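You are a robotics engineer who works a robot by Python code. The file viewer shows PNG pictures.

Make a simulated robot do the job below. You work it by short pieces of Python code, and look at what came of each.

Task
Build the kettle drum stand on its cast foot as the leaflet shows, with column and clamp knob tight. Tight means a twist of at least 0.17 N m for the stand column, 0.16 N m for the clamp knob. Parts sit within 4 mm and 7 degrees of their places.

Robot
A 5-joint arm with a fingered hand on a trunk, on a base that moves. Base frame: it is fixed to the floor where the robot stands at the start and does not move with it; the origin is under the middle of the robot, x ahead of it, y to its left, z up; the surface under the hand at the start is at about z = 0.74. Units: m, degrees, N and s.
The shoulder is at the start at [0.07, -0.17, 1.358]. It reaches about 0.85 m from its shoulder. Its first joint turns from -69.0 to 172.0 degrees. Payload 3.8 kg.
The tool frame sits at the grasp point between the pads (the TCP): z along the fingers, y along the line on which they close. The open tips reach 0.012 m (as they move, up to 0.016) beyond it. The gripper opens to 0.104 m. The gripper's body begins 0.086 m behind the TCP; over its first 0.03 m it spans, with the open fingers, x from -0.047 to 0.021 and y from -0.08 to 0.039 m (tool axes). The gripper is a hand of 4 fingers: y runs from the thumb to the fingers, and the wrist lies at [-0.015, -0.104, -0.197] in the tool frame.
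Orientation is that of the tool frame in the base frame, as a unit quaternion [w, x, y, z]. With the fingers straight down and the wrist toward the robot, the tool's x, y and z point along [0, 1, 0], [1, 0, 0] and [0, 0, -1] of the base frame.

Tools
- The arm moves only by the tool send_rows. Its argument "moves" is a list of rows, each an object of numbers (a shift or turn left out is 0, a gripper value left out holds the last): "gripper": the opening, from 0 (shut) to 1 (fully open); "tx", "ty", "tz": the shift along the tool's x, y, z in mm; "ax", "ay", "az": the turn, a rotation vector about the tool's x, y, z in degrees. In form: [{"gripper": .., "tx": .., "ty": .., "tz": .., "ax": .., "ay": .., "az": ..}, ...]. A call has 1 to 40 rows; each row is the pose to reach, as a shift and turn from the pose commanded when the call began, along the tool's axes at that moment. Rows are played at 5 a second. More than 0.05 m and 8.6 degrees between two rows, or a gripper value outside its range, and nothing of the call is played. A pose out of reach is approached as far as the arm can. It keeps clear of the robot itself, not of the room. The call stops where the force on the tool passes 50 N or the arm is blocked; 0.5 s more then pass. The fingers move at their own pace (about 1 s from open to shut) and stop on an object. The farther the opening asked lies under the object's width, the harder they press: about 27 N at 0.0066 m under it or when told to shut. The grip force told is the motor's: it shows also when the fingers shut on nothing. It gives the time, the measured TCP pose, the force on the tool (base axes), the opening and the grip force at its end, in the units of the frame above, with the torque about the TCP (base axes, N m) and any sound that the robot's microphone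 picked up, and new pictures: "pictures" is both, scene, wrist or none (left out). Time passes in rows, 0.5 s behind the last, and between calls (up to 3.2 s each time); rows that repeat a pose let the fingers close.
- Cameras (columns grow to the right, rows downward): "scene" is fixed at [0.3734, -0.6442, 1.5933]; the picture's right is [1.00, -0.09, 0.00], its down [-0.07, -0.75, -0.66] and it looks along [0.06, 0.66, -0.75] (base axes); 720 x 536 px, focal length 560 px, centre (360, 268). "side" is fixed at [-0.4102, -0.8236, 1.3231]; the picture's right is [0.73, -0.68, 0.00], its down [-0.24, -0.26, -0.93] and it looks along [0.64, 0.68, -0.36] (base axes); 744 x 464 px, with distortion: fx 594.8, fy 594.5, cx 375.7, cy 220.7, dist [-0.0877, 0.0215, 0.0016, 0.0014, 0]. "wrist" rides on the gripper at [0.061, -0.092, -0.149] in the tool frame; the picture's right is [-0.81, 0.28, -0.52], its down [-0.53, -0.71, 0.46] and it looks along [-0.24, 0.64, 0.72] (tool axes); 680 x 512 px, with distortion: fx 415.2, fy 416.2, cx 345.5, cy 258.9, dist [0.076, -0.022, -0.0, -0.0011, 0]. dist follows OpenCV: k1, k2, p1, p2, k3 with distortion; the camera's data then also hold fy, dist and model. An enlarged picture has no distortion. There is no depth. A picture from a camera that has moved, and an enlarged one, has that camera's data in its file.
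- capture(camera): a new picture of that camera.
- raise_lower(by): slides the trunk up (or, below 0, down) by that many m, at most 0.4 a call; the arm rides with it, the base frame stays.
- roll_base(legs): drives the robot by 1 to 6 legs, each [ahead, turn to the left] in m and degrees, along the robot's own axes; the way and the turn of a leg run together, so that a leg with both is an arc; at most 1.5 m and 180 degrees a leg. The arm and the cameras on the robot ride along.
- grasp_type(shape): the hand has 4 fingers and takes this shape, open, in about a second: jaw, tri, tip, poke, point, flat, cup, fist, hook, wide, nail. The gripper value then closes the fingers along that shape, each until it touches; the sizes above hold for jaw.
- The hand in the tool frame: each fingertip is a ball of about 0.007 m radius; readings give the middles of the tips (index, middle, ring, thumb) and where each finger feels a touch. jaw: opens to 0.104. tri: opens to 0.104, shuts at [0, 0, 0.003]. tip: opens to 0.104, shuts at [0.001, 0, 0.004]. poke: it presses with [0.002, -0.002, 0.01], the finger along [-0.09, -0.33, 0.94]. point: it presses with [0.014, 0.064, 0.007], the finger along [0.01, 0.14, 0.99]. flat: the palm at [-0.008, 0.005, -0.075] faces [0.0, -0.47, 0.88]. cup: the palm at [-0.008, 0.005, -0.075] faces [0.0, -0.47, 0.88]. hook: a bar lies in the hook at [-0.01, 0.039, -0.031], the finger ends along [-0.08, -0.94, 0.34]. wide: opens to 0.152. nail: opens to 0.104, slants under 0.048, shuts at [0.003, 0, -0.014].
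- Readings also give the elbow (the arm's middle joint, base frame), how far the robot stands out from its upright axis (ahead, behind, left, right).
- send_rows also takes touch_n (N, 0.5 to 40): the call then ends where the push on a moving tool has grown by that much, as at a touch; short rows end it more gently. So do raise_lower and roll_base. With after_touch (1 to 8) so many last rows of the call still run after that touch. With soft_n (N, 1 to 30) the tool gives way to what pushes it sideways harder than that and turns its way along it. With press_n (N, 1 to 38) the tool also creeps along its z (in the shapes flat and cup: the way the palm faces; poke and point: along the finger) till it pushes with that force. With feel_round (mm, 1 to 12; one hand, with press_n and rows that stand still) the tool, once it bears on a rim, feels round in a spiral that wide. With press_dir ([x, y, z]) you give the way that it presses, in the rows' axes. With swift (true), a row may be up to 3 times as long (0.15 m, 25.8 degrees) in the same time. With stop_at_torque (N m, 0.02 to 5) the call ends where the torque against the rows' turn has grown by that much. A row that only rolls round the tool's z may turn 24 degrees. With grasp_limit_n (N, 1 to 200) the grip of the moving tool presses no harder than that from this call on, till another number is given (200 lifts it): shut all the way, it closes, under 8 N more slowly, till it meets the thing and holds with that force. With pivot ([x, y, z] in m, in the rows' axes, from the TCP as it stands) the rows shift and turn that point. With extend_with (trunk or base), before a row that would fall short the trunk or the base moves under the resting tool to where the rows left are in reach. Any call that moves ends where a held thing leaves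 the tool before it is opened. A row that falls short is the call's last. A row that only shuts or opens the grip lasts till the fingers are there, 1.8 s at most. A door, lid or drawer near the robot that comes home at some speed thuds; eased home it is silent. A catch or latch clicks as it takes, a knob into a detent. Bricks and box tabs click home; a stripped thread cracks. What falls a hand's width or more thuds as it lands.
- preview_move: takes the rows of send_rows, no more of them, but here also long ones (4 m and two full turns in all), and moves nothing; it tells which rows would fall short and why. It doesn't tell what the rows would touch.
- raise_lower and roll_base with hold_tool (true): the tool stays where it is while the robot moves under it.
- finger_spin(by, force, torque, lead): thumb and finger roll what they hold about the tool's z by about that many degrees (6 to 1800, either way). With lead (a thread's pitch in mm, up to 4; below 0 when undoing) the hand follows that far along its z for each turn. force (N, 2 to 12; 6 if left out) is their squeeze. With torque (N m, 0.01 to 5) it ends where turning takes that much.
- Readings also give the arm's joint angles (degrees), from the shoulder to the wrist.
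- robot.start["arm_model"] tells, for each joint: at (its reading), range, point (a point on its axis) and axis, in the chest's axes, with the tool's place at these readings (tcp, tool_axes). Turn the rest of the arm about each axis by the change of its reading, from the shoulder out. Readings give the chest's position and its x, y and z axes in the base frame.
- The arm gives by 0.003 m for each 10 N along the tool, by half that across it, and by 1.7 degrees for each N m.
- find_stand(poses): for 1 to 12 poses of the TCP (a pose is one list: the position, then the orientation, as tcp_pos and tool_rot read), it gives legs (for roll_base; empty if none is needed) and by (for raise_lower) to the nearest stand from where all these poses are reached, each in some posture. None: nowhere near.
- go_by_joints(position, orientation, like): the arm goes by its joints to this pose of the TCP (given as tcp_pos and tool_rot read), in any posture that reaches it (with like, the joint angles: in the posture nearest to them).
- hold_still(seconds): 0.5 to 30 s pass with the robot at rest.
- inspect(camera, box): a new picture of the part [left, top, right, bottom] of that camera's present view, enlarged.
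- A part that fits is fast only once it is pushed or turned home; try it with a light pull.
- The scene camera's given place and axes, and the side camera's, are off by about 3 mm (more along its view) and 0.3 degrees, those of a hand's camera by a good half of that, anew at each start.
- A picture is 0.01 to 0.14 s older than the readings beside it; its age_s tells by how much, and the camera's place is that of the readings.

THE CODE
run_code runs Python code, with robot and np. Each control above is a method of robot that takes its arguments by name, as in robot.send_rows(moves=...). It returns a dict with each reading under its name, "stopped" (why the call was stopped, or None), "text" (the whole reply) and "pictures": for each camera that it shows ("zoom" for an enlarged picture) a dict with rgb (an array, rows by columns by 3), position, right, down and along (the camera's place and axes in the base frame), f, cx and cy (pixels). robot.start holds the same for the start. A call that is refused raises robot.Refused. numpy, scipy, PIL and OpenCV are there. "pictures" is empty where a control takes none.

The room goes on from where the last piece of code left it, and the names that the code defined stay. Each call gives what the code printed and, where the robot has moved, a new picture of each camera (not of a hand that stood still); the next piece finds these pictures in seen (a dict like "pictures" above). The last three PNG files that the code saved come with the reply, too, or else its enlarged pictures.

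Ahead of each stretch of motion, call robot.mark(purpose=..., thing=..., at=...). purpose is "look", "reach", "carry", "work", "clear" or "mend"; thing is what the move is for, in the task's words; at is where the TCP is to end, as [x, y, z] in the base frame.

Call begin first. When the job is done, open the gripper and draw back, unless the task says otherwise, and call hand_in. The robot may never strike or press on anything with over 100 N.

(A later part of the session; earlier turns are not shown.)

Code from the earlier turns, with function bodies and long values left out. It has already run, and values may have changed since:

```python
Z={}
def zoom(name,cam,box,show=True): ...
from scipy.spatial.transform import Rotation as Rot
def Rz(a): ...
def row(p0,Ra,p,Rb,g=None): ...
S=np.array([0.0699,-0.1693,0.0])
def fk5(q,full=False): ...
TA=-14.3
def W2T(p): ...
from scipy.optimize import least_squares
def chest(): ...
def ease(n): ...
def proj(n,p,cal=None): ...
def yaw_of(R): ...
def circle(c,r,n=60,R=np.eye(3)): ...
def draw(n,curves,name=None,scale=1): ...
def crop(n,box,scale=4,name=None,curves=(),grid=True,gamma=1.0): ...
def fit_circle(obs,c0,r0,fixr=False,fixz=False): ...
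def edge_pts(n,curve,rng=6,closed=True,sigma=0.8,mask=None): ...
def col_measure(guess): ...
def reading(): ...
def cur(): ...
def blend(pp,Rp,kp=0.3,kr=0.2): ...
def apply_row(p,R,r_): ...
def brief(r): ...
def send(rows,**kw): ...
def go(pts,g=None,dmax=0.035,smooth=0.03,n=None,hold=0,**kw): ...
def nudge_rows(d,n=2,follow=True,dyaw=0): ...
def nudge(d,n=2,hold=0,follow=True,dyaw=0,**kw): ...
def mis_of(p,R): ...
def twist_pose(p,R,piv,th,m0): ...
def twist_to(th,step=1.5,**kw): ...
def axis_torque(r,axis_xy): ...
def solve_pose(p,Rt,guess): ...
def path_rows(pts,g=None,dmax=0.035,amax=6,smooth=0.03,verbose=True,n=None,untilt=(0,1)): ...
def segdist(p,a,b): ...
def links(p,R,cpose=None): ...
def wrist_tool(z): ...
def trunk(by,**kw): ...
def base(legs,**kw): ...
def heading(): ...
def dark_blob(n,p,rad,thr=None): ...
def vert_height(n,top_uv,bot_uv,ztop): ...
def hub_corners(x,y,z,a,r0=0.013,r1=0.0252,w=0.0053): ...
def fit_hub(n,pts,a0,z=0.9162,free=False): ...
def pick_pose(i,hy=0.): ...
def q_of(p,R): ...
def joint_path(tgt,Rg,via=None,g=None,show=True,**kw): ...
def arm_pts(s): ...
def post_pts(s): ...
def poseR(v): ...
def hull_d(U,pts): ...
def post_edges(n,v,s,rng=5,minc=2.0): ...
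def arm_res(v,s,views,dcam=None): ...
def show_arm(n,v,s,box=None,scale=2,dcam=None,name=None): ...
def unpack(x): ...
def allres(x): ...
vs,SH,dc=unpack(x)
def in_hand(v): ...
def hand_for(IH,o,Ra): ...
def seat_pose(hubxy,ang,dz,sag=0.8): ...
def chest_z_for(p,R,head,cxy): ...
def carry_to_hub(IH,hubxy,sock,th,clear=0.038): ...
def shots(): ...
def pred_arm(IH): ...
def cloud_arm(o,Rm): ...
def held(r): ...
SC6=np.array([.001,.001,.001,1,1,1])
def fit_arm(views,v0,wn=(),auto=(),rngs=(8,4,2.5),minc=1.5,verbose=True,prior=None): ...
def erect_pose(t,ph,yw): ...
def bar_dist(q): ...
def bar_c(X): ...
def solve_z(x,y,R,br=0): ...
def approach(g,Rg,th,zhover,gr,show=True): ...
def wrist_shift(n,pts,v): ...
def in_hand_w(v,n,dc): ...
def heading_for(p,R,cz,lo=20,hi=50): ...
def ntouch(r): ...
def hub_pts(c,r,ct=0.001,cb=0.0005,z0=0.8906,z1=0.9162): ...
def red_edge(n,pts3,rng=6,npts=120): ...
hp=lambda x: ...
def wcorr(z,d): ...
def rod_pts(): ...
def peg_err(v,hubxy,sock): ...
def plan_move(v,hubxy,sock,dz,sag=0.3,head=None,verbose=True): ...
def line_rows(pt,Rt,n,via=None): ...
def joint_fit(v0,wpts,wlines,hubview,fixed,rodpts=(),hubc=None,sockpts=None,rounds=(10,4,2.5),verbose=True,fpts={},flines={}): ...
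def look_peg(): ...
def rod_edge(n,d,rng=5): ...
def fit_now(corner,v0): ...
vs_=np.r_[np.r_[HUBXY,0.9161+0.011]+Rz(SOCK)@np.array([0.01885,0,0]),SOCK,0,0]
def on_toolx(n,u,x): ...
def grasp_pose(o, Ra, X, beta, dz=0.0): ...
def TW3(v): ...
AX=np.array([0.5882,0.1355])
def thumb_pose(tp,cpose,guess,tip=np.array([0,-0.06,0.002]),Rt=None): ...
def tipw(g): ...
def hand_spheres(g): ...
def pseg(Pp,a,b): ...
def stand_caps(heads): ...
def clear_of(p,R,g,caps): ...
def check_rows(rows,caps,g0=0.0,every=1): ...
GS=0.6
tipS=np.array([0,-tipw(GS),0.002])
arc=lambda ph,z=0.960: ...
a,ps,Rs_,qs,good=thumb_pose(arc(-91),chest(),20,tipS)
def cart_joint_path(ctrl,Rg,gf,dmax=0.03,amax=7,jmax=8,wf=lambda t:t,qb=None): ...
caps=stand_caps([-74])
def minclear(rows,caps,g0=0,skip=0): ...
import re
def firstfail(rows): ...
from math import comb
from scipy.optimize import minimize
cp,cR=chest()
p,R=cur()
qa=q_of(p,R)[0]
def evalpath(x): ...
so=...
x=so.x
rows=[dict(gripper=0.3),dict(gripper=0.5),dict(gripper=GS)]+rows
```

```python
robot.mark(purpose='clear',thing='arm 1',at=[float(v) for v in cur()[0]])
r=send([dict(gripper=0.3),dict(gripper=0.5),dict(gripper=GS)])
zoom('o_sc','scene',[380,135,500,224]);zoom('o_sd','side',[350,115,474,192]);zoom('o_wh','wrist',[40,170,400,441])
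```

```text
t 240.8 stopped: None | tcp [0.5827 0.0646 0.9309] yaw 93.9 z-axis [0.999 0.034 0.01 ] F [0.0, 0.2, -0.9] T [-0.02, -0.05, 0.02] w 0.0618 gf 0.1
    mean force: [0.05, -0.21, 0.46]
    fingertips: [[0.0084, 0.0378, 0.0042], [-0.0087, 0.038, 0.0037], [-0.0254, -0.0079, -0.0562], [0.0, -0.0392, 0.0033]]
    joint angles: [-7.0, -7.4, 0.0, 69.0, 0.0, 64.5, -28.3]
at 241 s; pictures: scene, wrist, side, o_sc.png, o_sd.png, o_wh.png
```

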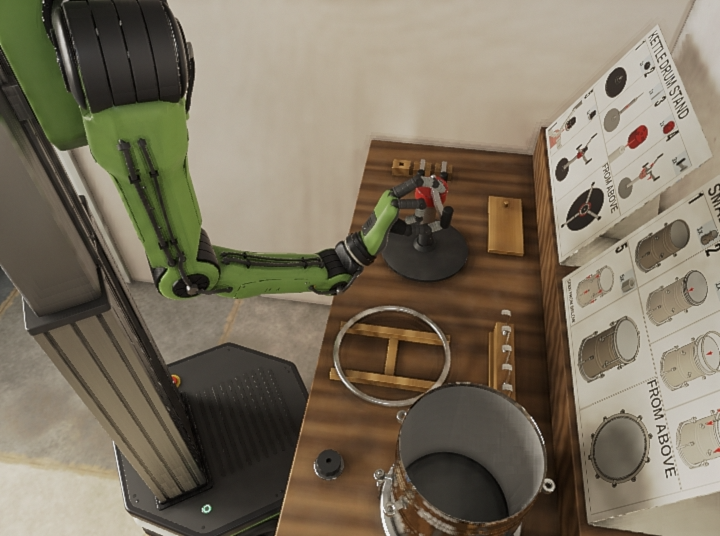

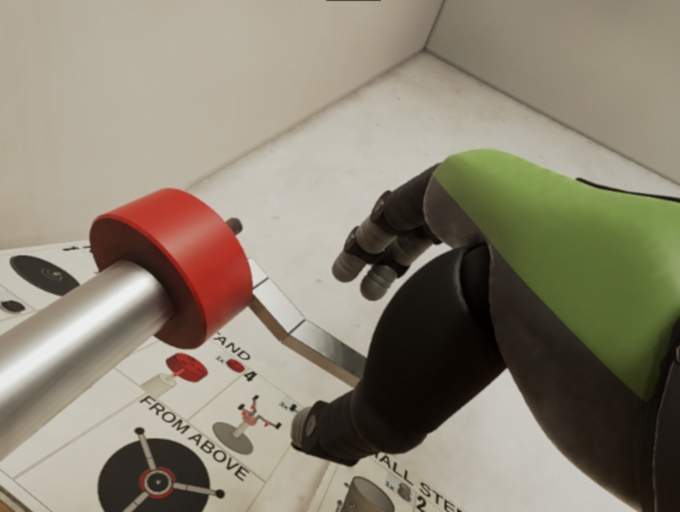

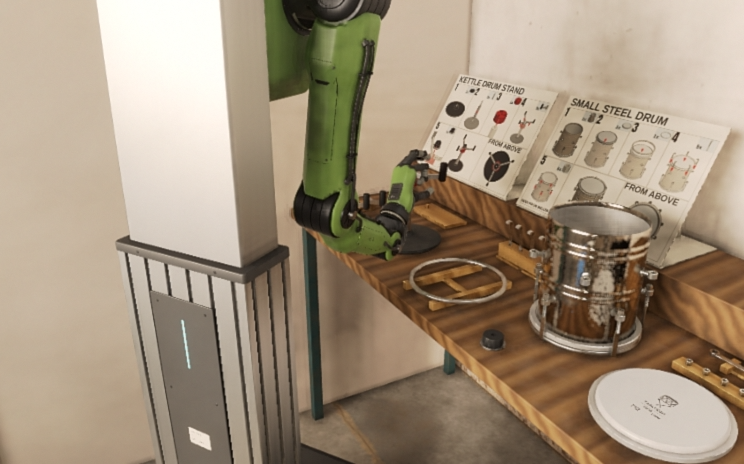

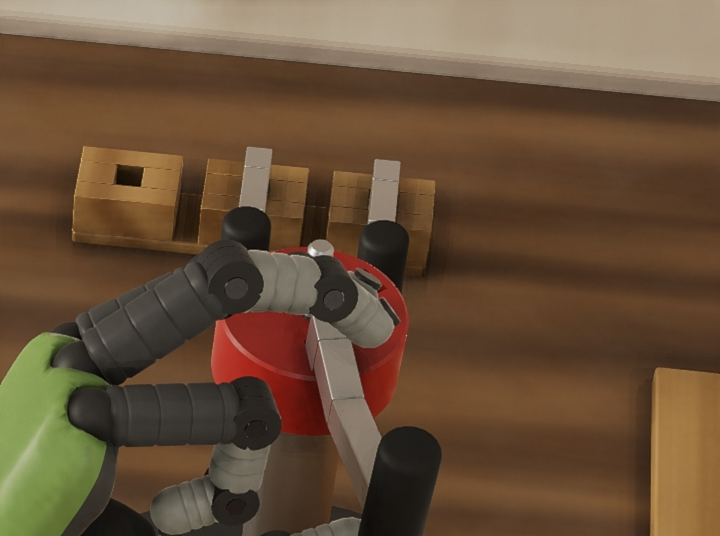

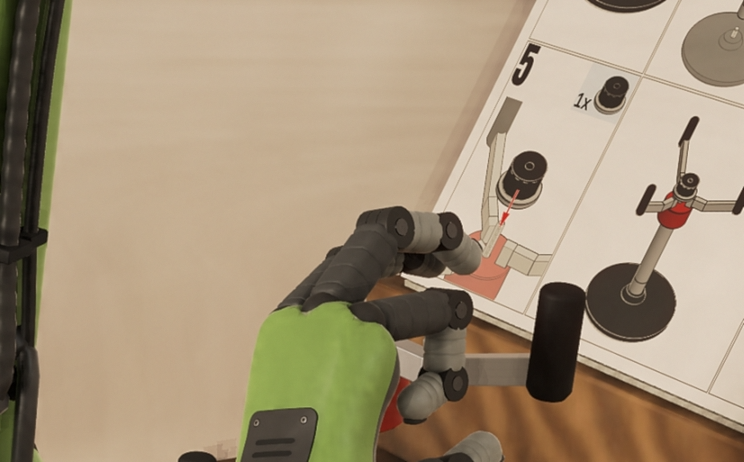

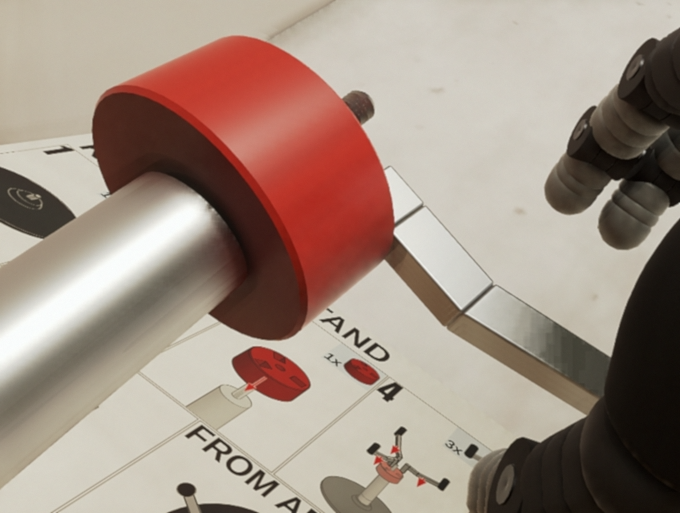

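```python
v=vs_.copy();v[4]=6
for rng in (12,6,3):
    Ed={n:post_edges(n,v,SH,rng,1.5) for n in ('o_sc','o_sd')}
    views={'o_sc':dict(post=Ed['o_sc'],pts={'tsl':np.array((317,340.)),'tsr':np.array((350,338.)),'tkl':np.array((333,400.)),'tkr':np.array((364,398.))}),'o_sd':dict(post=Ed['o_sd'])}
    so=least_squares(lambda y:np.r_[arm_res(y*SC6,SH,views),y[5]*SC6[5]/2],v/SC6,loss='soft_l1');v=so.x*SC6
print(v[:3],v[3]-TA,v[4:],np.sqrt(np.mean(so.fun**2)));v1=v
show_arm('o_sc',v,SH,box=[200,230,460,536],scale=2);show_arm('o_sd',v,SH,box=[380,240,620,420],scale=3)
for nm,u,x in (('ring PIP',(258,425),-0.037),('ring DIP',(234,505),-0.035),('mid PIP',(236,288),-0.02),('mid DIP',(334,300),-0.017)):
    p,R=cur();print(nm,on_toolx('o_sc',u,x))
```

```text
[0.5883 0.1135 0.929 ] -75.84148536527734 [ 7.1437 -0.7305] 0.38702833883511295
ring PIP [-0.037   0.0281 -0.041 ]
ring DIP [-0.035   0.0026 -0.0469]
mid PIP [-0.02    0.0619 -0.044 ]
mid DIP [-0.017   0.0541 -0.0156]
at 241 s; pictures: o_sc_a.png, o_sd_a.png
```

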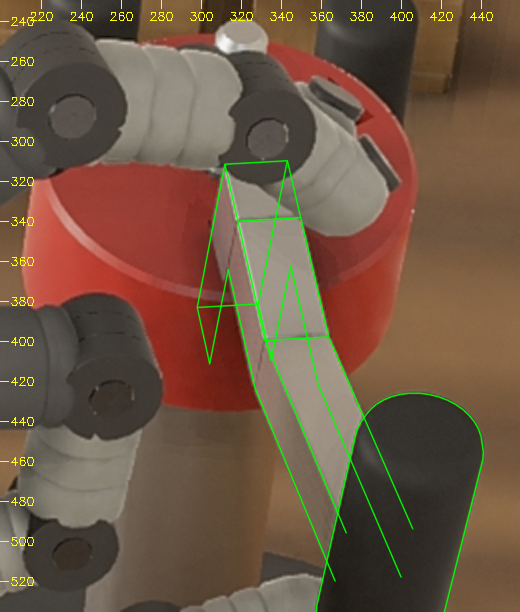

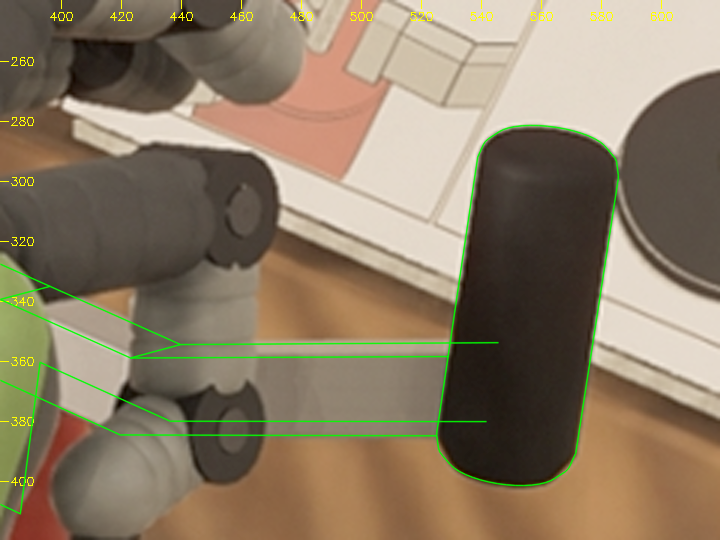

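```python
def stand_caps(heads):
    C_=[(np.r_[AX,0.75],np.r_[AX,0.89],0.016),(np.r_[AX,0.90],np.r_[AX,0.901],0.033),(np.r_[AX,0.91],np.r_[AX,0.938],0.004)]
    for h in heads:
        f=lambda r_,z:np.r_[AX,z]+Rz(h+TA)@np.array([r_,0,0])
        C_+=[(f(0.02,0.923),f(0.05,0.92),0.007),(f(0.05,0.92),f(0.108,0.933),0.007),(f(0.112,0.93),f(0.116,0.959),0.0105)]
    return C_
caps=stand_caps([-75.8])
arc=lambda ph,z=0.951:np.r_[AX,z]+Rz(ph+TA)@np.array([0.1155,0,0])
a,ps,Rs_,qs,good=thumb_pose(arc(-92),chest(),20,tipS)
p,R=cur()
rows=cart_joint_path([p+TW3(x[:3]*0.01),p+TW3(x[3:6]*0.01+[0,0,-0.004]),ps],Rs_,lambda t:GS,jmax=9,wf=lambda t:np.array([t,t+x[6]*t*(1-t)]))
mc=minclear(rows,caps,GS);print(mc,len(rows))
if mc[0]>8:
    robot.mark(purpose='reach',thing='arm 1 (to turn the hub)',at=[float(v) for v in ps])
    r=send(rows)
zoom('o_sc','scene',[380,135,500,224])
```

```text
Traceback (most recent call last):
  File "code111", line 11, in <module>
    rows=cart_joint_path([p+TW3(x[:3]*0.01),p+TW3(x[3:6]*0.01+[0,0,-0.004]),ps],Rs_,lambda t:GS,jmax=9,wf=lambda t:np.array([t,t+x[6]*t*(1-t)]))
                                ~^^^^
TypeError: 'float' object is not subscriptable
at 241 s; pictures: none, as the robot has not moved
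```

```python
xb=np.array([-0.24,0.2,1.24,1.04,-0.08,5.9,1.06])
rows=cart_joint_path([p+TW3(xb[:3]*0.01),p+TW3(xb[3:6]*0.01),ps],Rs_,lambda t:GS,jmax=9,wf=lambda t:np.array([t,t+xb[6]*t*(1-t)]))
mc=minclear(rows,caps,GS);print(mc,len(rows))
if mc[0]>8:
    robot.mark(purpose='reach',thing='arm 1 (to turn the hub)',at=[float(v) for v in ps])
    r=send(rows)
zoom('o_sc','scene',[380,135,500,224])
```

```text
(np.float64(8.0), 4, 0) 23
at 241 s; pictures: o_sc.png
```

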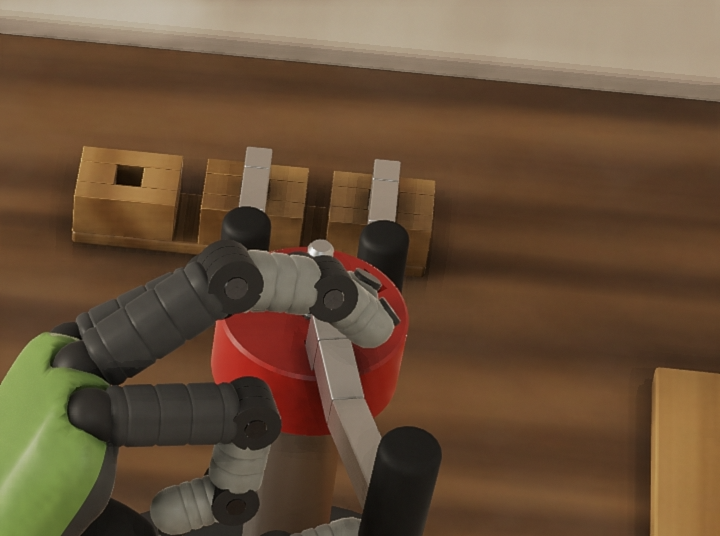

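```python
GS=0.72;tipS=np.array([0,-tipw(GS),0.003])
a,ps,Rs_,qs,good=thumb_pose(arc(-92),chest(),20,tipS)
rows=cart_joint_path([p+TW3(xb[:3]*0.01),p+TW3(xb[3:6]*0.01),ps],Rs_,lambda t:GS,jmax=9,wf=lambda t:np.array([t,t+xb[6]*t*(1-t)]))
mc=minclear(rows,caps,GS);print(mc,len(rows))
if mc[0]>9:
    robot.mark(purpose='reach',thing='arm 1 (to turn the hub)',at=[float(v) for v in ps])
    r=send(rows)
zoom('o_sc','scene',[380,135,500,224])
```

```text
(np.float64(12.7), 4, 0) 23
t 245.9 stopped: None | tcp [0.6004 0.0395 0.9545] yaw 19.2 z-axis [ 0.  0. -1.] F [-0.7, -0.1, 0.8] T [0.02, 0.0, 0.01] w 0.0761 gf 0.0
    fingertips: [[0.0087, 0.0439, 0.0037], [-0.0087, 0.0437, 0.005], [-0.0254, -0.0079, -0.0562], [0.0003, -0.0465, 0.0032]]
    joint angles: [9.9, 0.4, 0.0, 118.6, 0.0, -91.4, 0.6]
at 246 s; pictures: scene, wrist, side, o_sc.png
```

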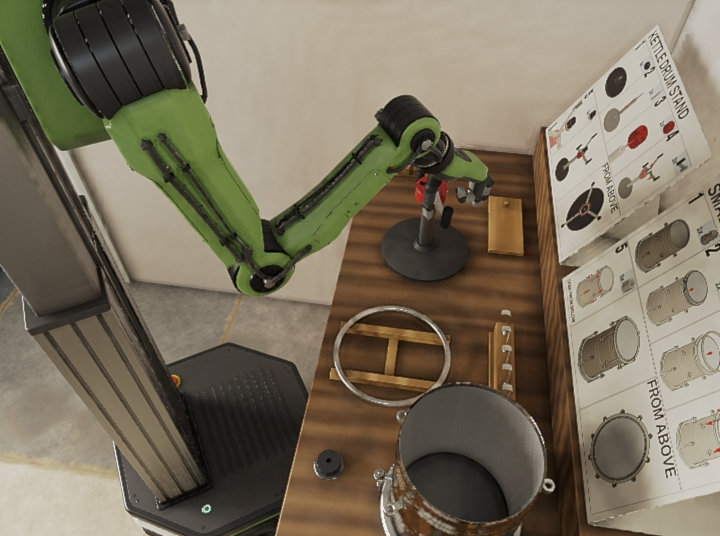

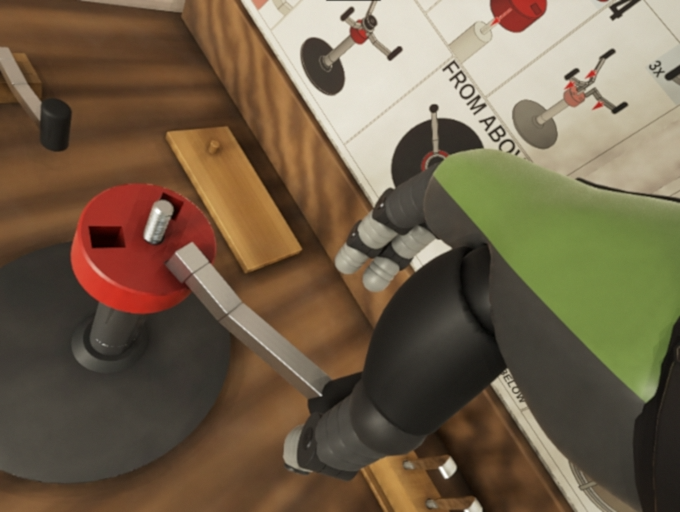

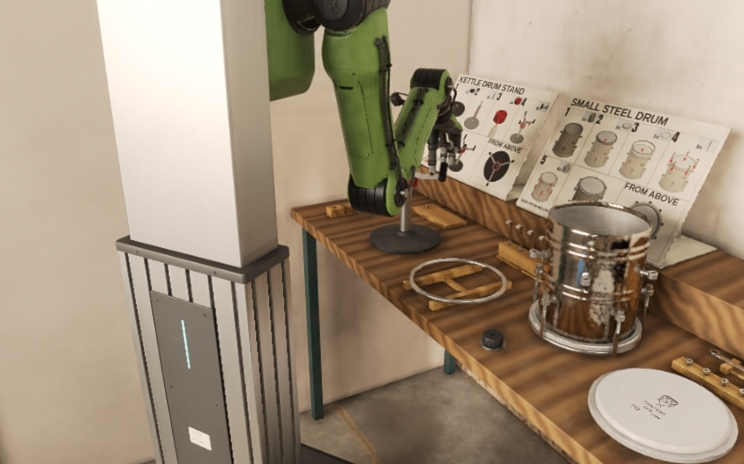

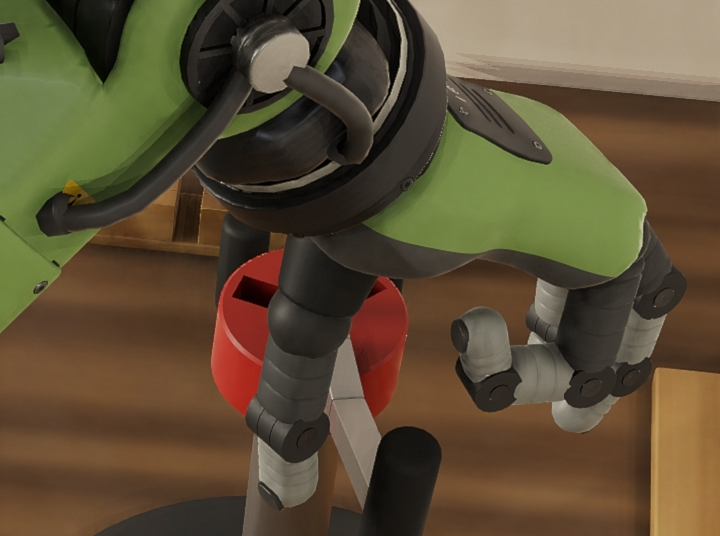

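```python
def sweep_rows(ph0,ph1,n,tip,Rt=None,arcf=None,lift=0):
    p,R=cur();a=yaw_of(R);rows=[];arcf=arcf or arc
    for t in ease(n):
        a,pp,Rr,q,good=thumb_pose(arcf(ph0+(ph1-ph0)*t),chest(),a,tip,Rt);rows.append(row(p,R,pp,Rr))
    print('end yaw_t',round(a-TA,1),q.round(0),W2T(pp));return rows,pp
tipS=np.array([0.0003,-0.0465,0.0032])
rows,pe=sweep_rows(-92,41.5,26,tipS)
robot.mark(purpose='work',thing='hub (turn it by arm 1)',at=[float(v) for v in pe])
r=send(rows,touch_n=5)
zoom('o_sc','scene',[380,110,540,229])
```

```text
end yaw_t 52.0 [ 41. -11.  66. -71. -14.] [0.6519 0.3896 0.9542]
t 257.6 stopped: None | tcp [0.7265 0.2155 0.9542] yaw 37.5 z-axis [ 0.001  0.002 -1.   ] F [0.5, 0.2, 0.3] T [0.01, 0.0, 0.02] w 0.0761 gf 0.1
    fingertips: [[0.0087, 0.0439, 0.0037], [-0.0087, 0.0437, 0.005], [-0.0254, -0.0079, -0.0562], [0.0003, -0.0465, 0.0032]]
    joint angles: [40.5, -10.6, 0.0, 66.9, 0.0, -71.6, -13.5]
at 258 s; pictures: scene, wrist, side, o_sc.png
```

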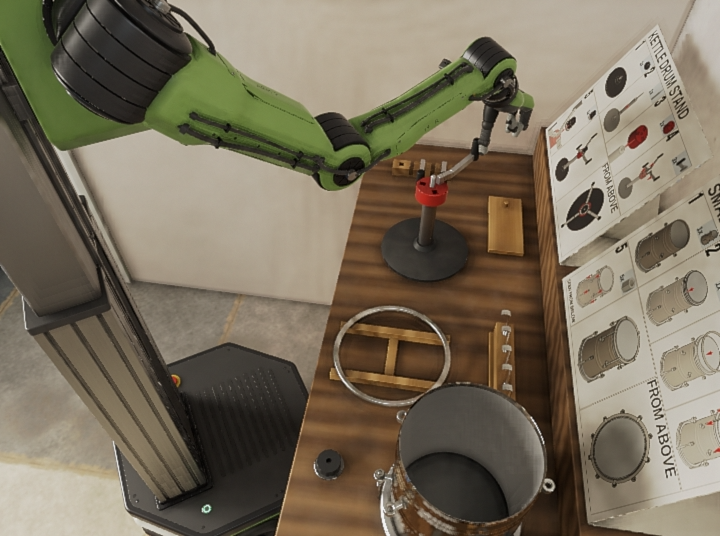

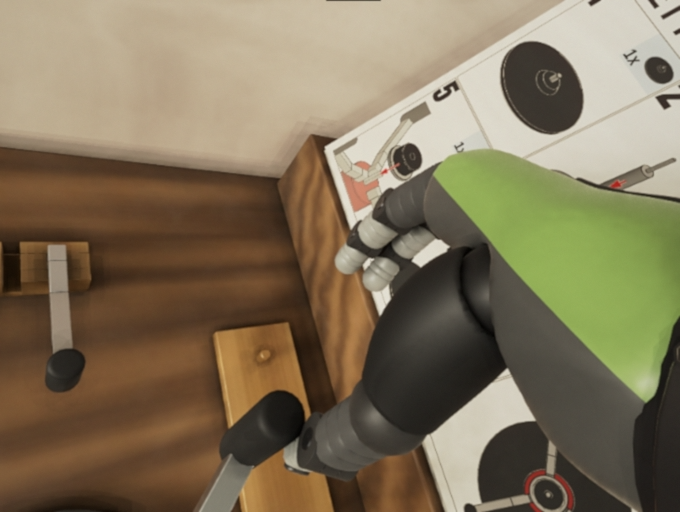

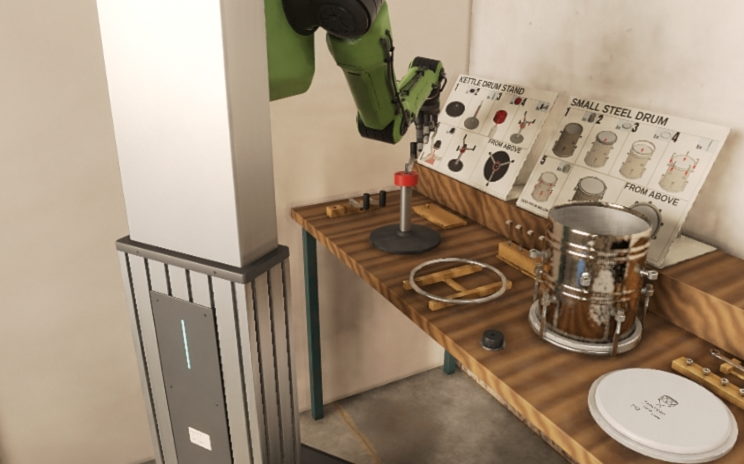

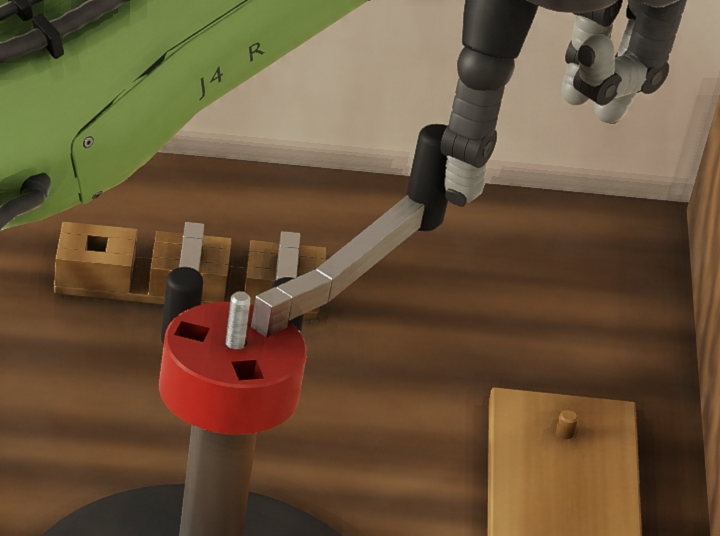

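```python
zoom('h_sc','scene',[380,135,500,224],False);zoom('h_sd','side',[350,130,474,207],False)
crop('h_sc',[200,220,440,440],4,gamma=0.8);crop('h_sd',[230,60,450,400],3,gamma=0.8)
```

```text
at 258 s; pictures: h_sc_c.png, h_sd_c.png
```

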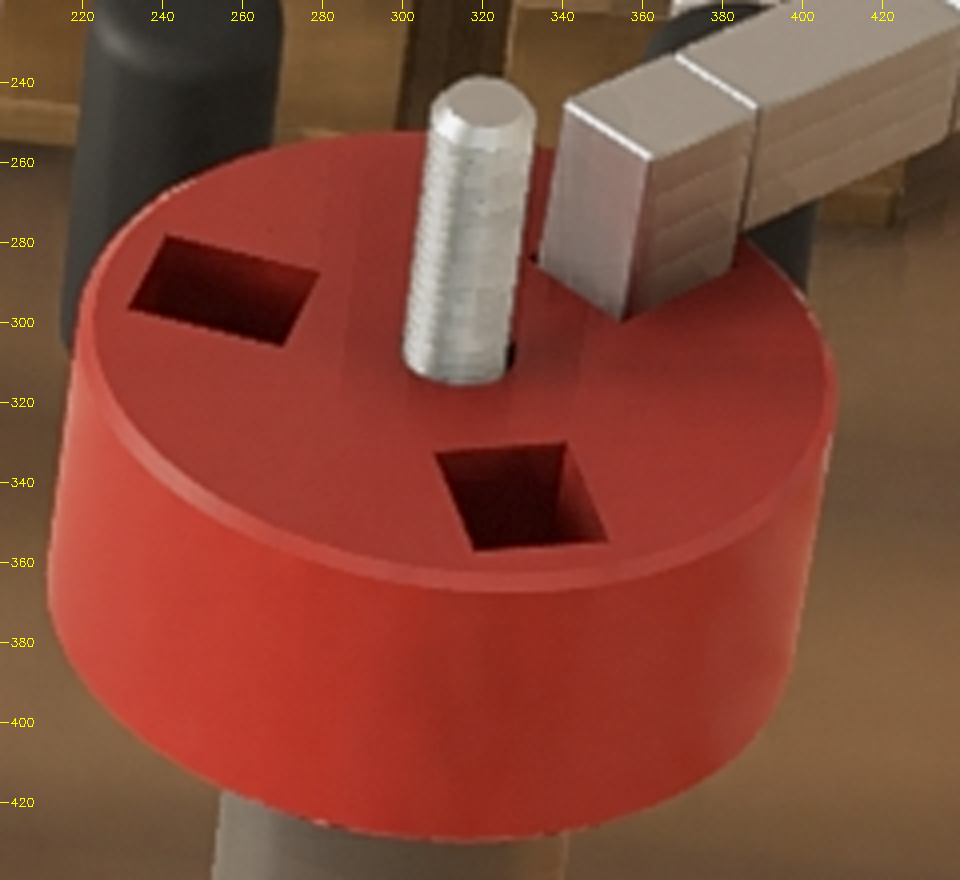

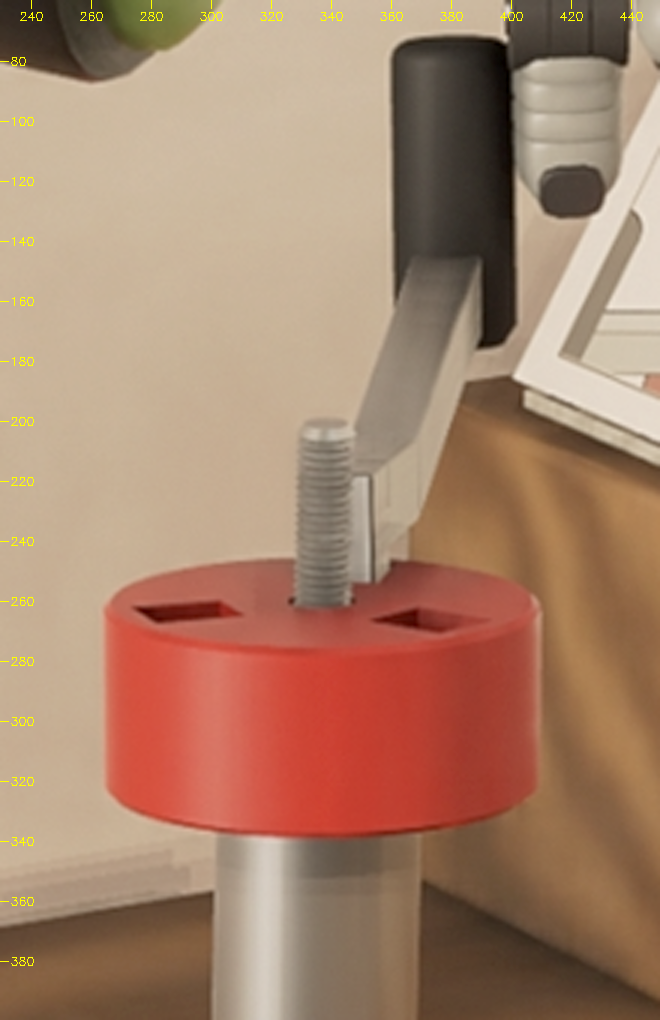

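```python
HC0=hub_corners(0,0,0,0,0.0127,0.025,0.0053);HP0=hub_pts([0,0],0.0294,cb=0.001,z0=-0.0257,z1=0.0)
def hubR(h): return Rot.from_rotvec([h[4],h[5],0],degrees=True).as_matrix()@Rz(h[3])
def hubW(h,Pp): return Pp@hubR(h).T+h[:3]
def fit_hub6(views,h0,rngs=(8,4),dc=None):
    x=h0/SC6;Ed={}
    def res(y):
        h=y*SC6;out=[]
        for n,pts in views.items():
            U=proj(Z[n],hubW(h,HC0))
            out+=[U[np.argmin(np.linalg.norm(U-q,axis=1))]-q for q in pts]
            if len(Ed.get(n,[])): out.append(hull_d(proj(Z[n],hubW(h,HP0)),Ed[n])*0.5)
        return np.concatenate(out)
    x=least_squares(res,x,loss='soft_l1').x
    for rng in rngs:
        for n in views: Ed[n]=red_edge(n,hubW(x*SC6,HP0),rng)
        so=least_squares(res,x,loss='soft_l1');x=so.x
    h=x*SC6;print('hub top',h[:3].round(4),'front socket(table)',round(h[3]-TA,2),'tilt rotvec',h[4:].round(2),'rms',np.sqrt(np.mean(so.fun**2)).round(2),[len(e) for e in Ed.values()]);return h
f=lambda X,Y:(200+X/4-0.4,220+Y/4-0.4)
g_=lambda X,Y:(230+X/3-0.33,60+Y/3-0.33)
hv={'h_sc':[f(165,235),f(320,272),f(283,347),f(128,308),f(435,453),f(567,442),f(608,541),f(474,551)],
    'h_sd':[g_(132,608),g_(222,601),g_(244,613),g_(150,622),g_(372,620),g_(420,608),g_(490,620),g_(443,633)]}
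H2=fit_hub6(hv,np.r_[AX,0.917,-70+TA,0,0])
crop('h_sc',[200,220,440,440],3,curves=[hubW(H2,HC0),hubW(H2,HP0[96:][::3])],gamma=0.8)
v=np.r_[hubW(H2,Rz(120)@np.array([0.019,0,0.014])),H2[3]+120,6,0]
views={'h_sc':dict(pts={'tbr':np.array(f(565,103)),'tbl':np.array(f(650,160)),'tsr':np.array(f(678,54)),'tsl':np.array(f(757,107))}),'h_sd':dict(pts={'tbl':np.array(g_(372,476))})}
v1,_=fit_arm(views,v,auto=('h_sc','h_sd'),rngs=(8,4))
print('in hub frame',hubR(H2).T@(v1[:3]-H2[:3]),Rot.from_matrix((hubR(H2)@Rz(120)).T@poseR(v1)).as_euler('ZYX',degrees=True))
show_arm('h_sc',v1,SH,box=[300,0,620,340],scale=2)
```

```text
hub top [0.5886 0.136  0.917 ] front socket(table) -72.03 tilt rotvec [-3.3   2.23] rms 0.4 [103, 77]
arm(table) [0.5501 0.2917 0.9309] dir 44.58 sag 2.42 roll -3.45 wrist offs [0. 0. 0.] rms 1.72
in hub frame [-0.0088  0.0166  0.0151] [-3.3791 -1.1678 -1.7278]
at 258 s; pictures: h_sc_c.png, h_sc_a.png
```

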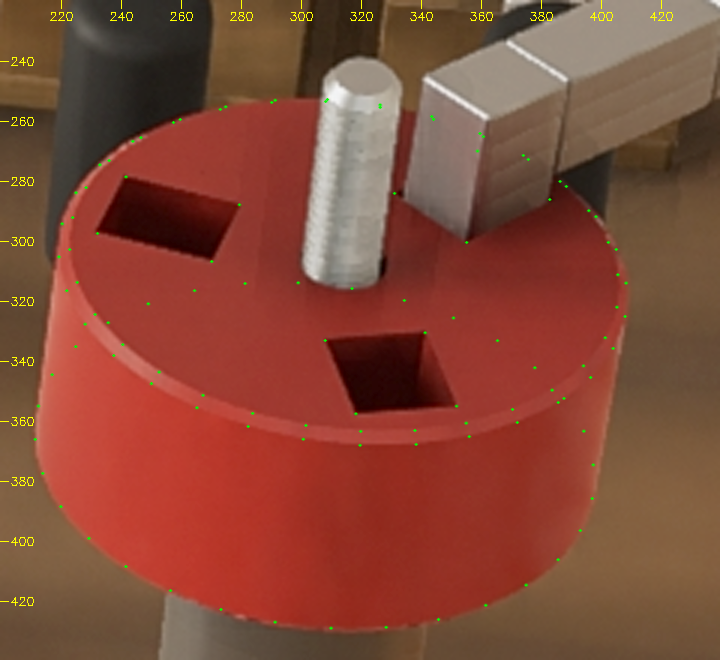

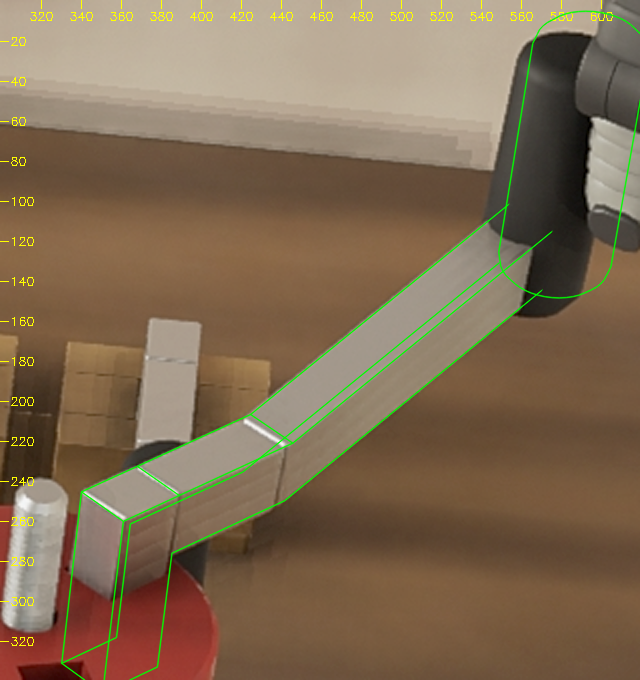

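```python
def link_clear(q,cpose,caps):
    cp,cR=cpose;pp,Rp,E,W=fk5(q,True);E=cp+cR@E;W=cp+cR@W;Sh=cp+cR@S
    Pp=np.vstack([np.linspace(Sh,E,8),np.linspace(E,W,10)]);rr=np.r_[np.full(8,0.07),np.linspace(0.065,0.05,10)]
    return round(min((pseg(Pp,a,b)-rr-r_).min() for a,b,r_ in caps)*1000)
cp,cR=chest();caps=stand_caps([48])
oR={2:TW3([0.5121,0.5274,0.780]),3:TW3([0.5621,0.5272,0.780])};RaR=poseR([0,0,0,-90.3+TA,3.7,0])
g,Rg=grasp_pose(oR[3],RaR,0.051,13)
TH=105;czp,qp=chest_z_for(g,Rg,TH+TA,cp[:2])[0];print(czp,qp)
qn=q_of(*cur())[0];CZT=1.44
for qt in ([0,22,108,-82,45],[5,15,105,-82,30],[-5,28,105,-80,60]):
    qt=np.array(qt,float);print(qt)
    for th,q in [(34.1,qn+(qt-qn)*t) for t in (0.33,0.66,1)]+[(70,qt),(TH,qt)]+[(TH,qt+(qp-qt)*t) for t in (0.25,0.5,0.75,1)]:
        cz=(np.r_[cp[:2],CZT],Rz(th+TA));pp,Rp=fk5(q);pw=cz[0]+cz[1]@pp
        print('   ',th,W2T(pw).round(3),'tilt',np.degrees(np.arccos(-Rp[2,2])).round(0),'hand',clear_of(pw,cz[1]@Rp,0.5,caps)[0],'links',link_clear(q,cz,caps))
```

```text
1.3951 [  7.  36.  47. -70.  93.]
[  0.  22. 108. -82.  45.]
    34.1 [0.667 0.257 1.005] tilt 5.0 hand 101.3 links 227
    34.1 [0.657 0.133 0.976] tilt 6.0 hand 147.6 links 252
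    34.1 [0.628 0.03  0.978] tilt 4.0 hand 220.3 links 297
    70 [0.524 0.36  0.978] tilt 4.0 hand 35.5 links 196
    105 [0.255 0.563 0.978] tilt 4.0 hand 353.4 links 211
    105 [0.32  0.564 0.92 ] tilt 8.0 hand 300.2 links 205
    105 [0.396 0.55  0.873] tilt 10.0 hand 232.0 links 201
    105 [0.479 0.518 0.84 ] tilt 10.0 hand 155.0 links 181
    105 [0.562 0.47  0.824] tilt 10.0 hand 74.8 links 147
[  5.  15. 105. -82.  30.]
    34.1 [0.661 0.281 1.014] tilt 4.0 hand 83.7 links 227
    34.1 [0.65  0.176 0.985] tilt 6.0 hand 121.1 links 241
    34.1 [0.623 0.084 0.977] tilt 5.0 hand 177.0 links 274
    70 [0.489 0.4   0.977] tilt 5.0 hand 87.1 links 200
    105 [0.202 0.576 0.977] tilt 5.0 hand 399.0 links 234
    105 [0.273 0.572 0.914] tilt 11.0 hand 336.5 links 219
    105 [0.36  0.554 0.864] tilt 13.0 hand 264.3 links 208
    105 [0.459 0.52  0.833] tilt 12.0 hand 170.4 links 186
    105 [0.562 0.47  0.824] tilt 10.0 hand 74.8 links 147
[ -5.  28. 105. -80.  60.]
    34.1 [0.668 0.234 0.984] tilt 7.0 hand 102.4 links 221
    34.1 [0.657 0.088 0.947] tilt 8.0 hand 172.0 links 250
    34.1 [ 0.629 -0.03   0.951] tilt 4.0 hand 239.1 links 307
    70 [0.56  0.311 0.951] tilt 4.0 hand 4.3 links 170
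    105 [0.312 0.544 0.951] tilt 4.0 hand 293.7 links 202
    105 [0.372 0.546 0.905] tilt 6.0 hand 247.3 links 199
    105 [0.436 0.535 0.868] tilt 8.0 hand 192.3 links 190
    105 [0.5   0.509 0.841] tilt 9.0 hand 134.6 links 174
    105 [0.562 0.47  0.824] tilt 10.0 hand 74.8 links 147
at 258 s; pictures: none, as the robot has not moved
```

```python
def ymax_hand(pw,Rw,g):
    Sp,Sr=hand_spheres(g);return ((Rz(-TA)@(pw+Sp@Rw.T).T)[1]+Sr).max().round(3)
for qt in ([-10,28,124,-92,62],[-14,30,128,-92,68]):
    qt=np.array(qt,float);print(qt)
    for th,q in [(34.1,qn+(qt-qn)*t) for t in (0.33,0.66,1)]+[(55,qt),(70,qt),(85,qt),(TH,qt)]+[(TH,qt+(qp-qt)*t) for t in (0.25,0.5,0.75,1)]:
        cz=(np.r_[cp[:2],CZT],Rz(th+TA));pp,Rp=fk5(q);pw=cz[0]+cz[1]@pp
        print('   ',th,W2T(pw).round(3),'tilt',np.degrees(np.arccos(-Rp[2,2])).round(0),'hand',clear_of(pw,cz[1]@Rp,0.5,caps)[0],'links',link_clear(q,cz,caps),'ymax',ymax_hand(pw,cz[1]@Rp,0.5))
```

```text
[-10.  28. 124. -92.  62.]
    34.1 [0.659 0.23  1.003] tilt 7.0 hand 109.6 links 235 ymax 0.28
    34.1 [0.629 0.091 0.987] tilt 7.0 hand 173.2 links 279 ymax 0.178
    34.1 [ 0.575 -0.009  1.011] tilt 5.0 hand 256.3 links 343 ymax 0.099
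    55 [0.557 0.175 1.011] tilt 5.0 hand 107.3 links 260 ymax 0.255
    70 [0.504 0.297 1.011] tilt 5.0 hand 58.1 links 242 ymax 0.353
    85 [0.421 0.401 1.011] tilt 5.0 hand 148.1 links 237 ymax 0.448
    105 [0.274 0.5   1.011] tilt 5.0 hand 303.8 links 207 ymax 0.558
    105 [0.338 0.526 0.948] tilt 5.0 hand 260.3 links 201 ymax 0.58
    105 [0.411 0.531 0.894] tilt 7.0 hand 206.5 links 196 ymax 0.593
    105 [0.489 0.512 0.852] tilt 8.0 hand 142.5 links 179 ymax 0.606
    105 [0.562 0.47  0.824] tilt 10.0 hand 74.8 links 147 ymax 0.592
[-14.  30. 128. -92.  68.]
    34.1 [0.657 0.222 1.   ] tilt 7.0 hand 109.0 links 235 ymax 0.274
    34.1 [0.622 0.079 0.987] tilt 7.0 hand 180.1 links 284 ymax 0.167
    34.1 [ 0.559 -0.018  1.017] tilt 6.0 hand 265.0 links 356 ymax 0.089
    55 [0.545 0.161 1.017] tilt 6.0 hand 117.9 links 274 ymax 0.24
    70 [0.496 0.281 1.017] tilt 6.0 hand 60.5 links 254 ymax 0.335
    85 [0.418 0.383 1.017] tilt 6.0 hand 139.8 links 248 ymax 0.427
    105 [0.278 0.482 1.017] tilt 6.0 hand 290.8 links 212 ymax 0.539
    105 [0.342 0.515 0.952] tilt 4.0 hand 248.2 links 203 ymax 0.567
    105 [0.417 0.525 0.897] tilt 5.0 hand 197.4 links 194 ymax 0.586
    105 [0.493 0.51  0.854] tilt 7.0 hand 137.5 links 177 ymax 0.602
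    105 [0.562 0.47  0.824] tilt 10.0 hand 74.8 links 147 ymax 0.592
at 258 s; pictures: none, as the robot has not moved
```

```python
def to_q(qb,g=None,**kw):
    cp,cR=chest();pp,Rp=fk5(np.array(qb,float))
    rows=joint_path(cp+cR@pp,cR@Rp,g=g,show=False,**kw);return send(rows)
QT=[-10,28,124,-92,62]
p,R=cur()
robot.mark(purpose='clear',thing='arm 1',at=[float(v) for v in p+[0,0,0.11]])
r=trunk(CZT-chest()[0][2])
robot.mark(purpose='reach',thing='arm 2',at=[float(v) for v in g])
r=to_q(QT,g=(GS,0.5),dmax=0.045,jmax=9)
r=base([[0,TH+TA-heading()]])
cp,cR=chest();czp,qp=chest_z_for(g,Rg,heading(),cp[:2])[0];print(czp,qp,cp)
```

```text
t 259.6 stopped: None | tcp [0.7275 0.2157 1.0649] yaw 37.6 z-axis [ 0.003  0.001 -1.   ] F [0.5, -0.3, -0.1] T [0.01, 0.0, 0.02] w 0.0761 gf 0.0
    fingertips: [[0.0087, 0.0439, 0.0037], [-0.0087, 0.0437, 0.005], [-0.0254, -0.0079, -0.0562], [0.0003, -0.0465, 0.0032]]
    joint angles: [40.5, -10.6, 0.0, 66.7, 0.0, -71.3, -13.5]
t 262.9 stopped: None | tcp [ 0.5567 -0.149   1.0107] yaw -30.4 z-axis [-0.013  0.083 -0.997] F [-0.2, -0.1, -1.1] T [0.0, -0.02, 0.0] w 0.0511 gf 0.1
    fingertips: [[0.0089, 0.033, 0.0045], [-0.0091, 0.0329, 0.004], [-0.0239, -0.0074, -0.0549], [0.0003, -0.0331, 0.004]]
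    joint angles: [-10.0, 28.0, 0.0, 123.7, 0.0, -91.4, 62.0]
t 266.3 stopped: None | tcp [0.3974 0.4136 1.0106] yaw 39.2 z-axis [-0.081  0.016 -0.997] F [0.4, 0.9, -0.1] T [-0.02, 0.0, 0.04] w 0.0511 gf 0.1
    fingertips: [[0.0089, 0.033, 0.0045], [-0.0091, 0.0329, 0.004], [-0.0239, -0.0074, -0.0549], [0.0003, -0.0331, 0.004]]
    joint angles: [-9.8, 28.0, 0.0, 123.6, 0.0, -91.4, 61.9]
chest [0.074  0.0176 1.4406] heading(table) 103.8129976025539
1.384 [  7.  36.  52. -73.  92.] [0.074  0.0176 1.4406]
at 266 s; pictures: scene, wrist, side
```

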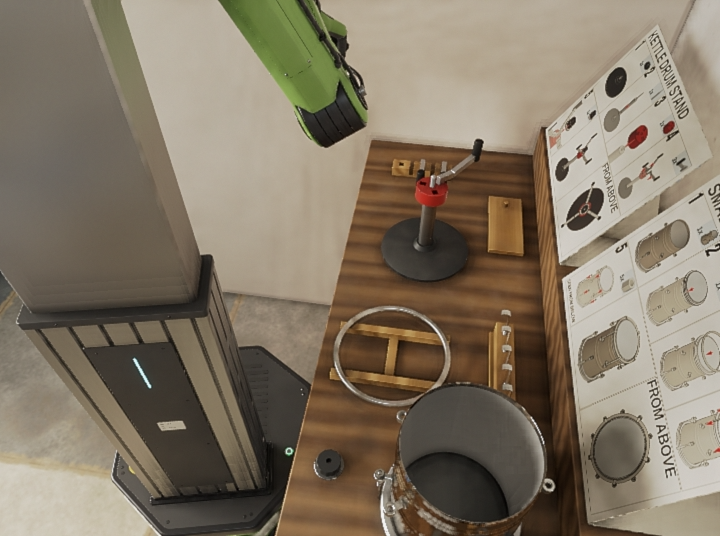

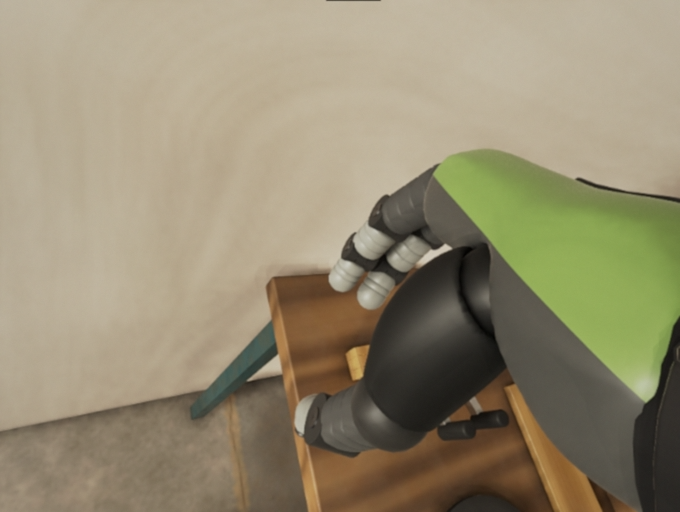

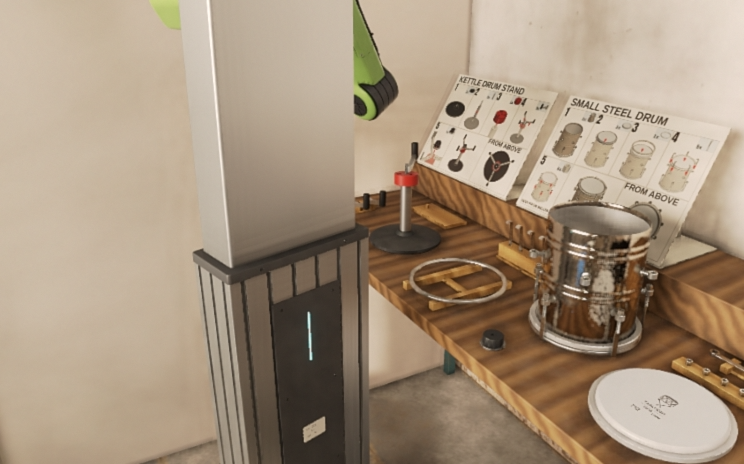

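```python
hov=g+[0,0,cp[2]-czp]
rows=joint_path(hov,Rg,g=(0.5,0.3),show=True,dmax=0.045,jmax=9)
r=send(rows)
zoom('g_sc','scene',[350,120,470,209]);zoom('g_w','wrist',[200,250,520,491]);zoom('g_sd','side',[330,160,454,237])
```

```text
0.0 [-10.  28. 124. -92.  62.] [0.283 0.498 1.011] tilt 4.8 E [0.374 0.16  1.14 ] W [0.25  0.406 1.212]
0.12 [ -8.  29. 115. -89.  66.] [0.312 0.512 0.981] tilt 4.7 E [0.376 0.173 1.142] W [0.267 0.432 1.185]
0.25 [ -6.  30. 106. -87.  69.] [0.344 0.522 0.953] tilt 5.1 E [0.379 0.185 1.145] W [0.288 0.454 1.158]
0.38 [ -4.  31.  97. -85.  73.] [0.379 0.527 0.927] tilt 5.7 E [0.382 0.196 1.148] W [0.312 0.472 1.133]
0.5 [ -2.  32.  88. -82.  77.] [0.415 0.527 0.903] tilt 6.4 E [0.385 0.208 1.152] W [0.339 0.486 1.109]
0.62 [  0.  33.  79. -80.  81.] [0.453 0.522 0.883] tilt 7.1 E [0.387 0.219 1.157] W [0.367 0.495 1.088]
0.75 [  3.  34.  70. -78.  84.] [0.49  0.512 0.865] tilt 7.8 E [0.39  0.23  1.161] W [0.397 0.499 1.068]
0.88 [  5.  35.  61. -75.  88.] [0.527 0.497 0.851] tilt 8.6 E [0.393 0.241 1.167] W [0.427 0.499 1.051]
1.0 [  7.  36.  52. -73.  92.] [0.562 0.476 0.839] tilt 9.3 E [0.396 0.251 1.172] W [0.457 0.494 1.037]
t 269.1 stopped: None | tcp [0.662  0.324  0.8379] yaw -14.4 z-axis [-0.046 -0.152 -0.987] F [-0.4, 0.3, -1.0] T [-0.01, 0.01, -0.03] w 0.0311 gf 0.1
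    fingertips: [[0.0093, 0.0224, 0.0046], [-0.0091, 0.0231, 0.0038], [-0.0239, -0.0074, -0.0549], [0.0, -0.0235, 0.0031]]
    joint angles: [7.1, 36.2, 0.0, 50.8, 0.0, -72.1, 91.5]
at 269 s; pictures: scene, wrist, side, g_sc.png, g_w.png, g_sd.png
```

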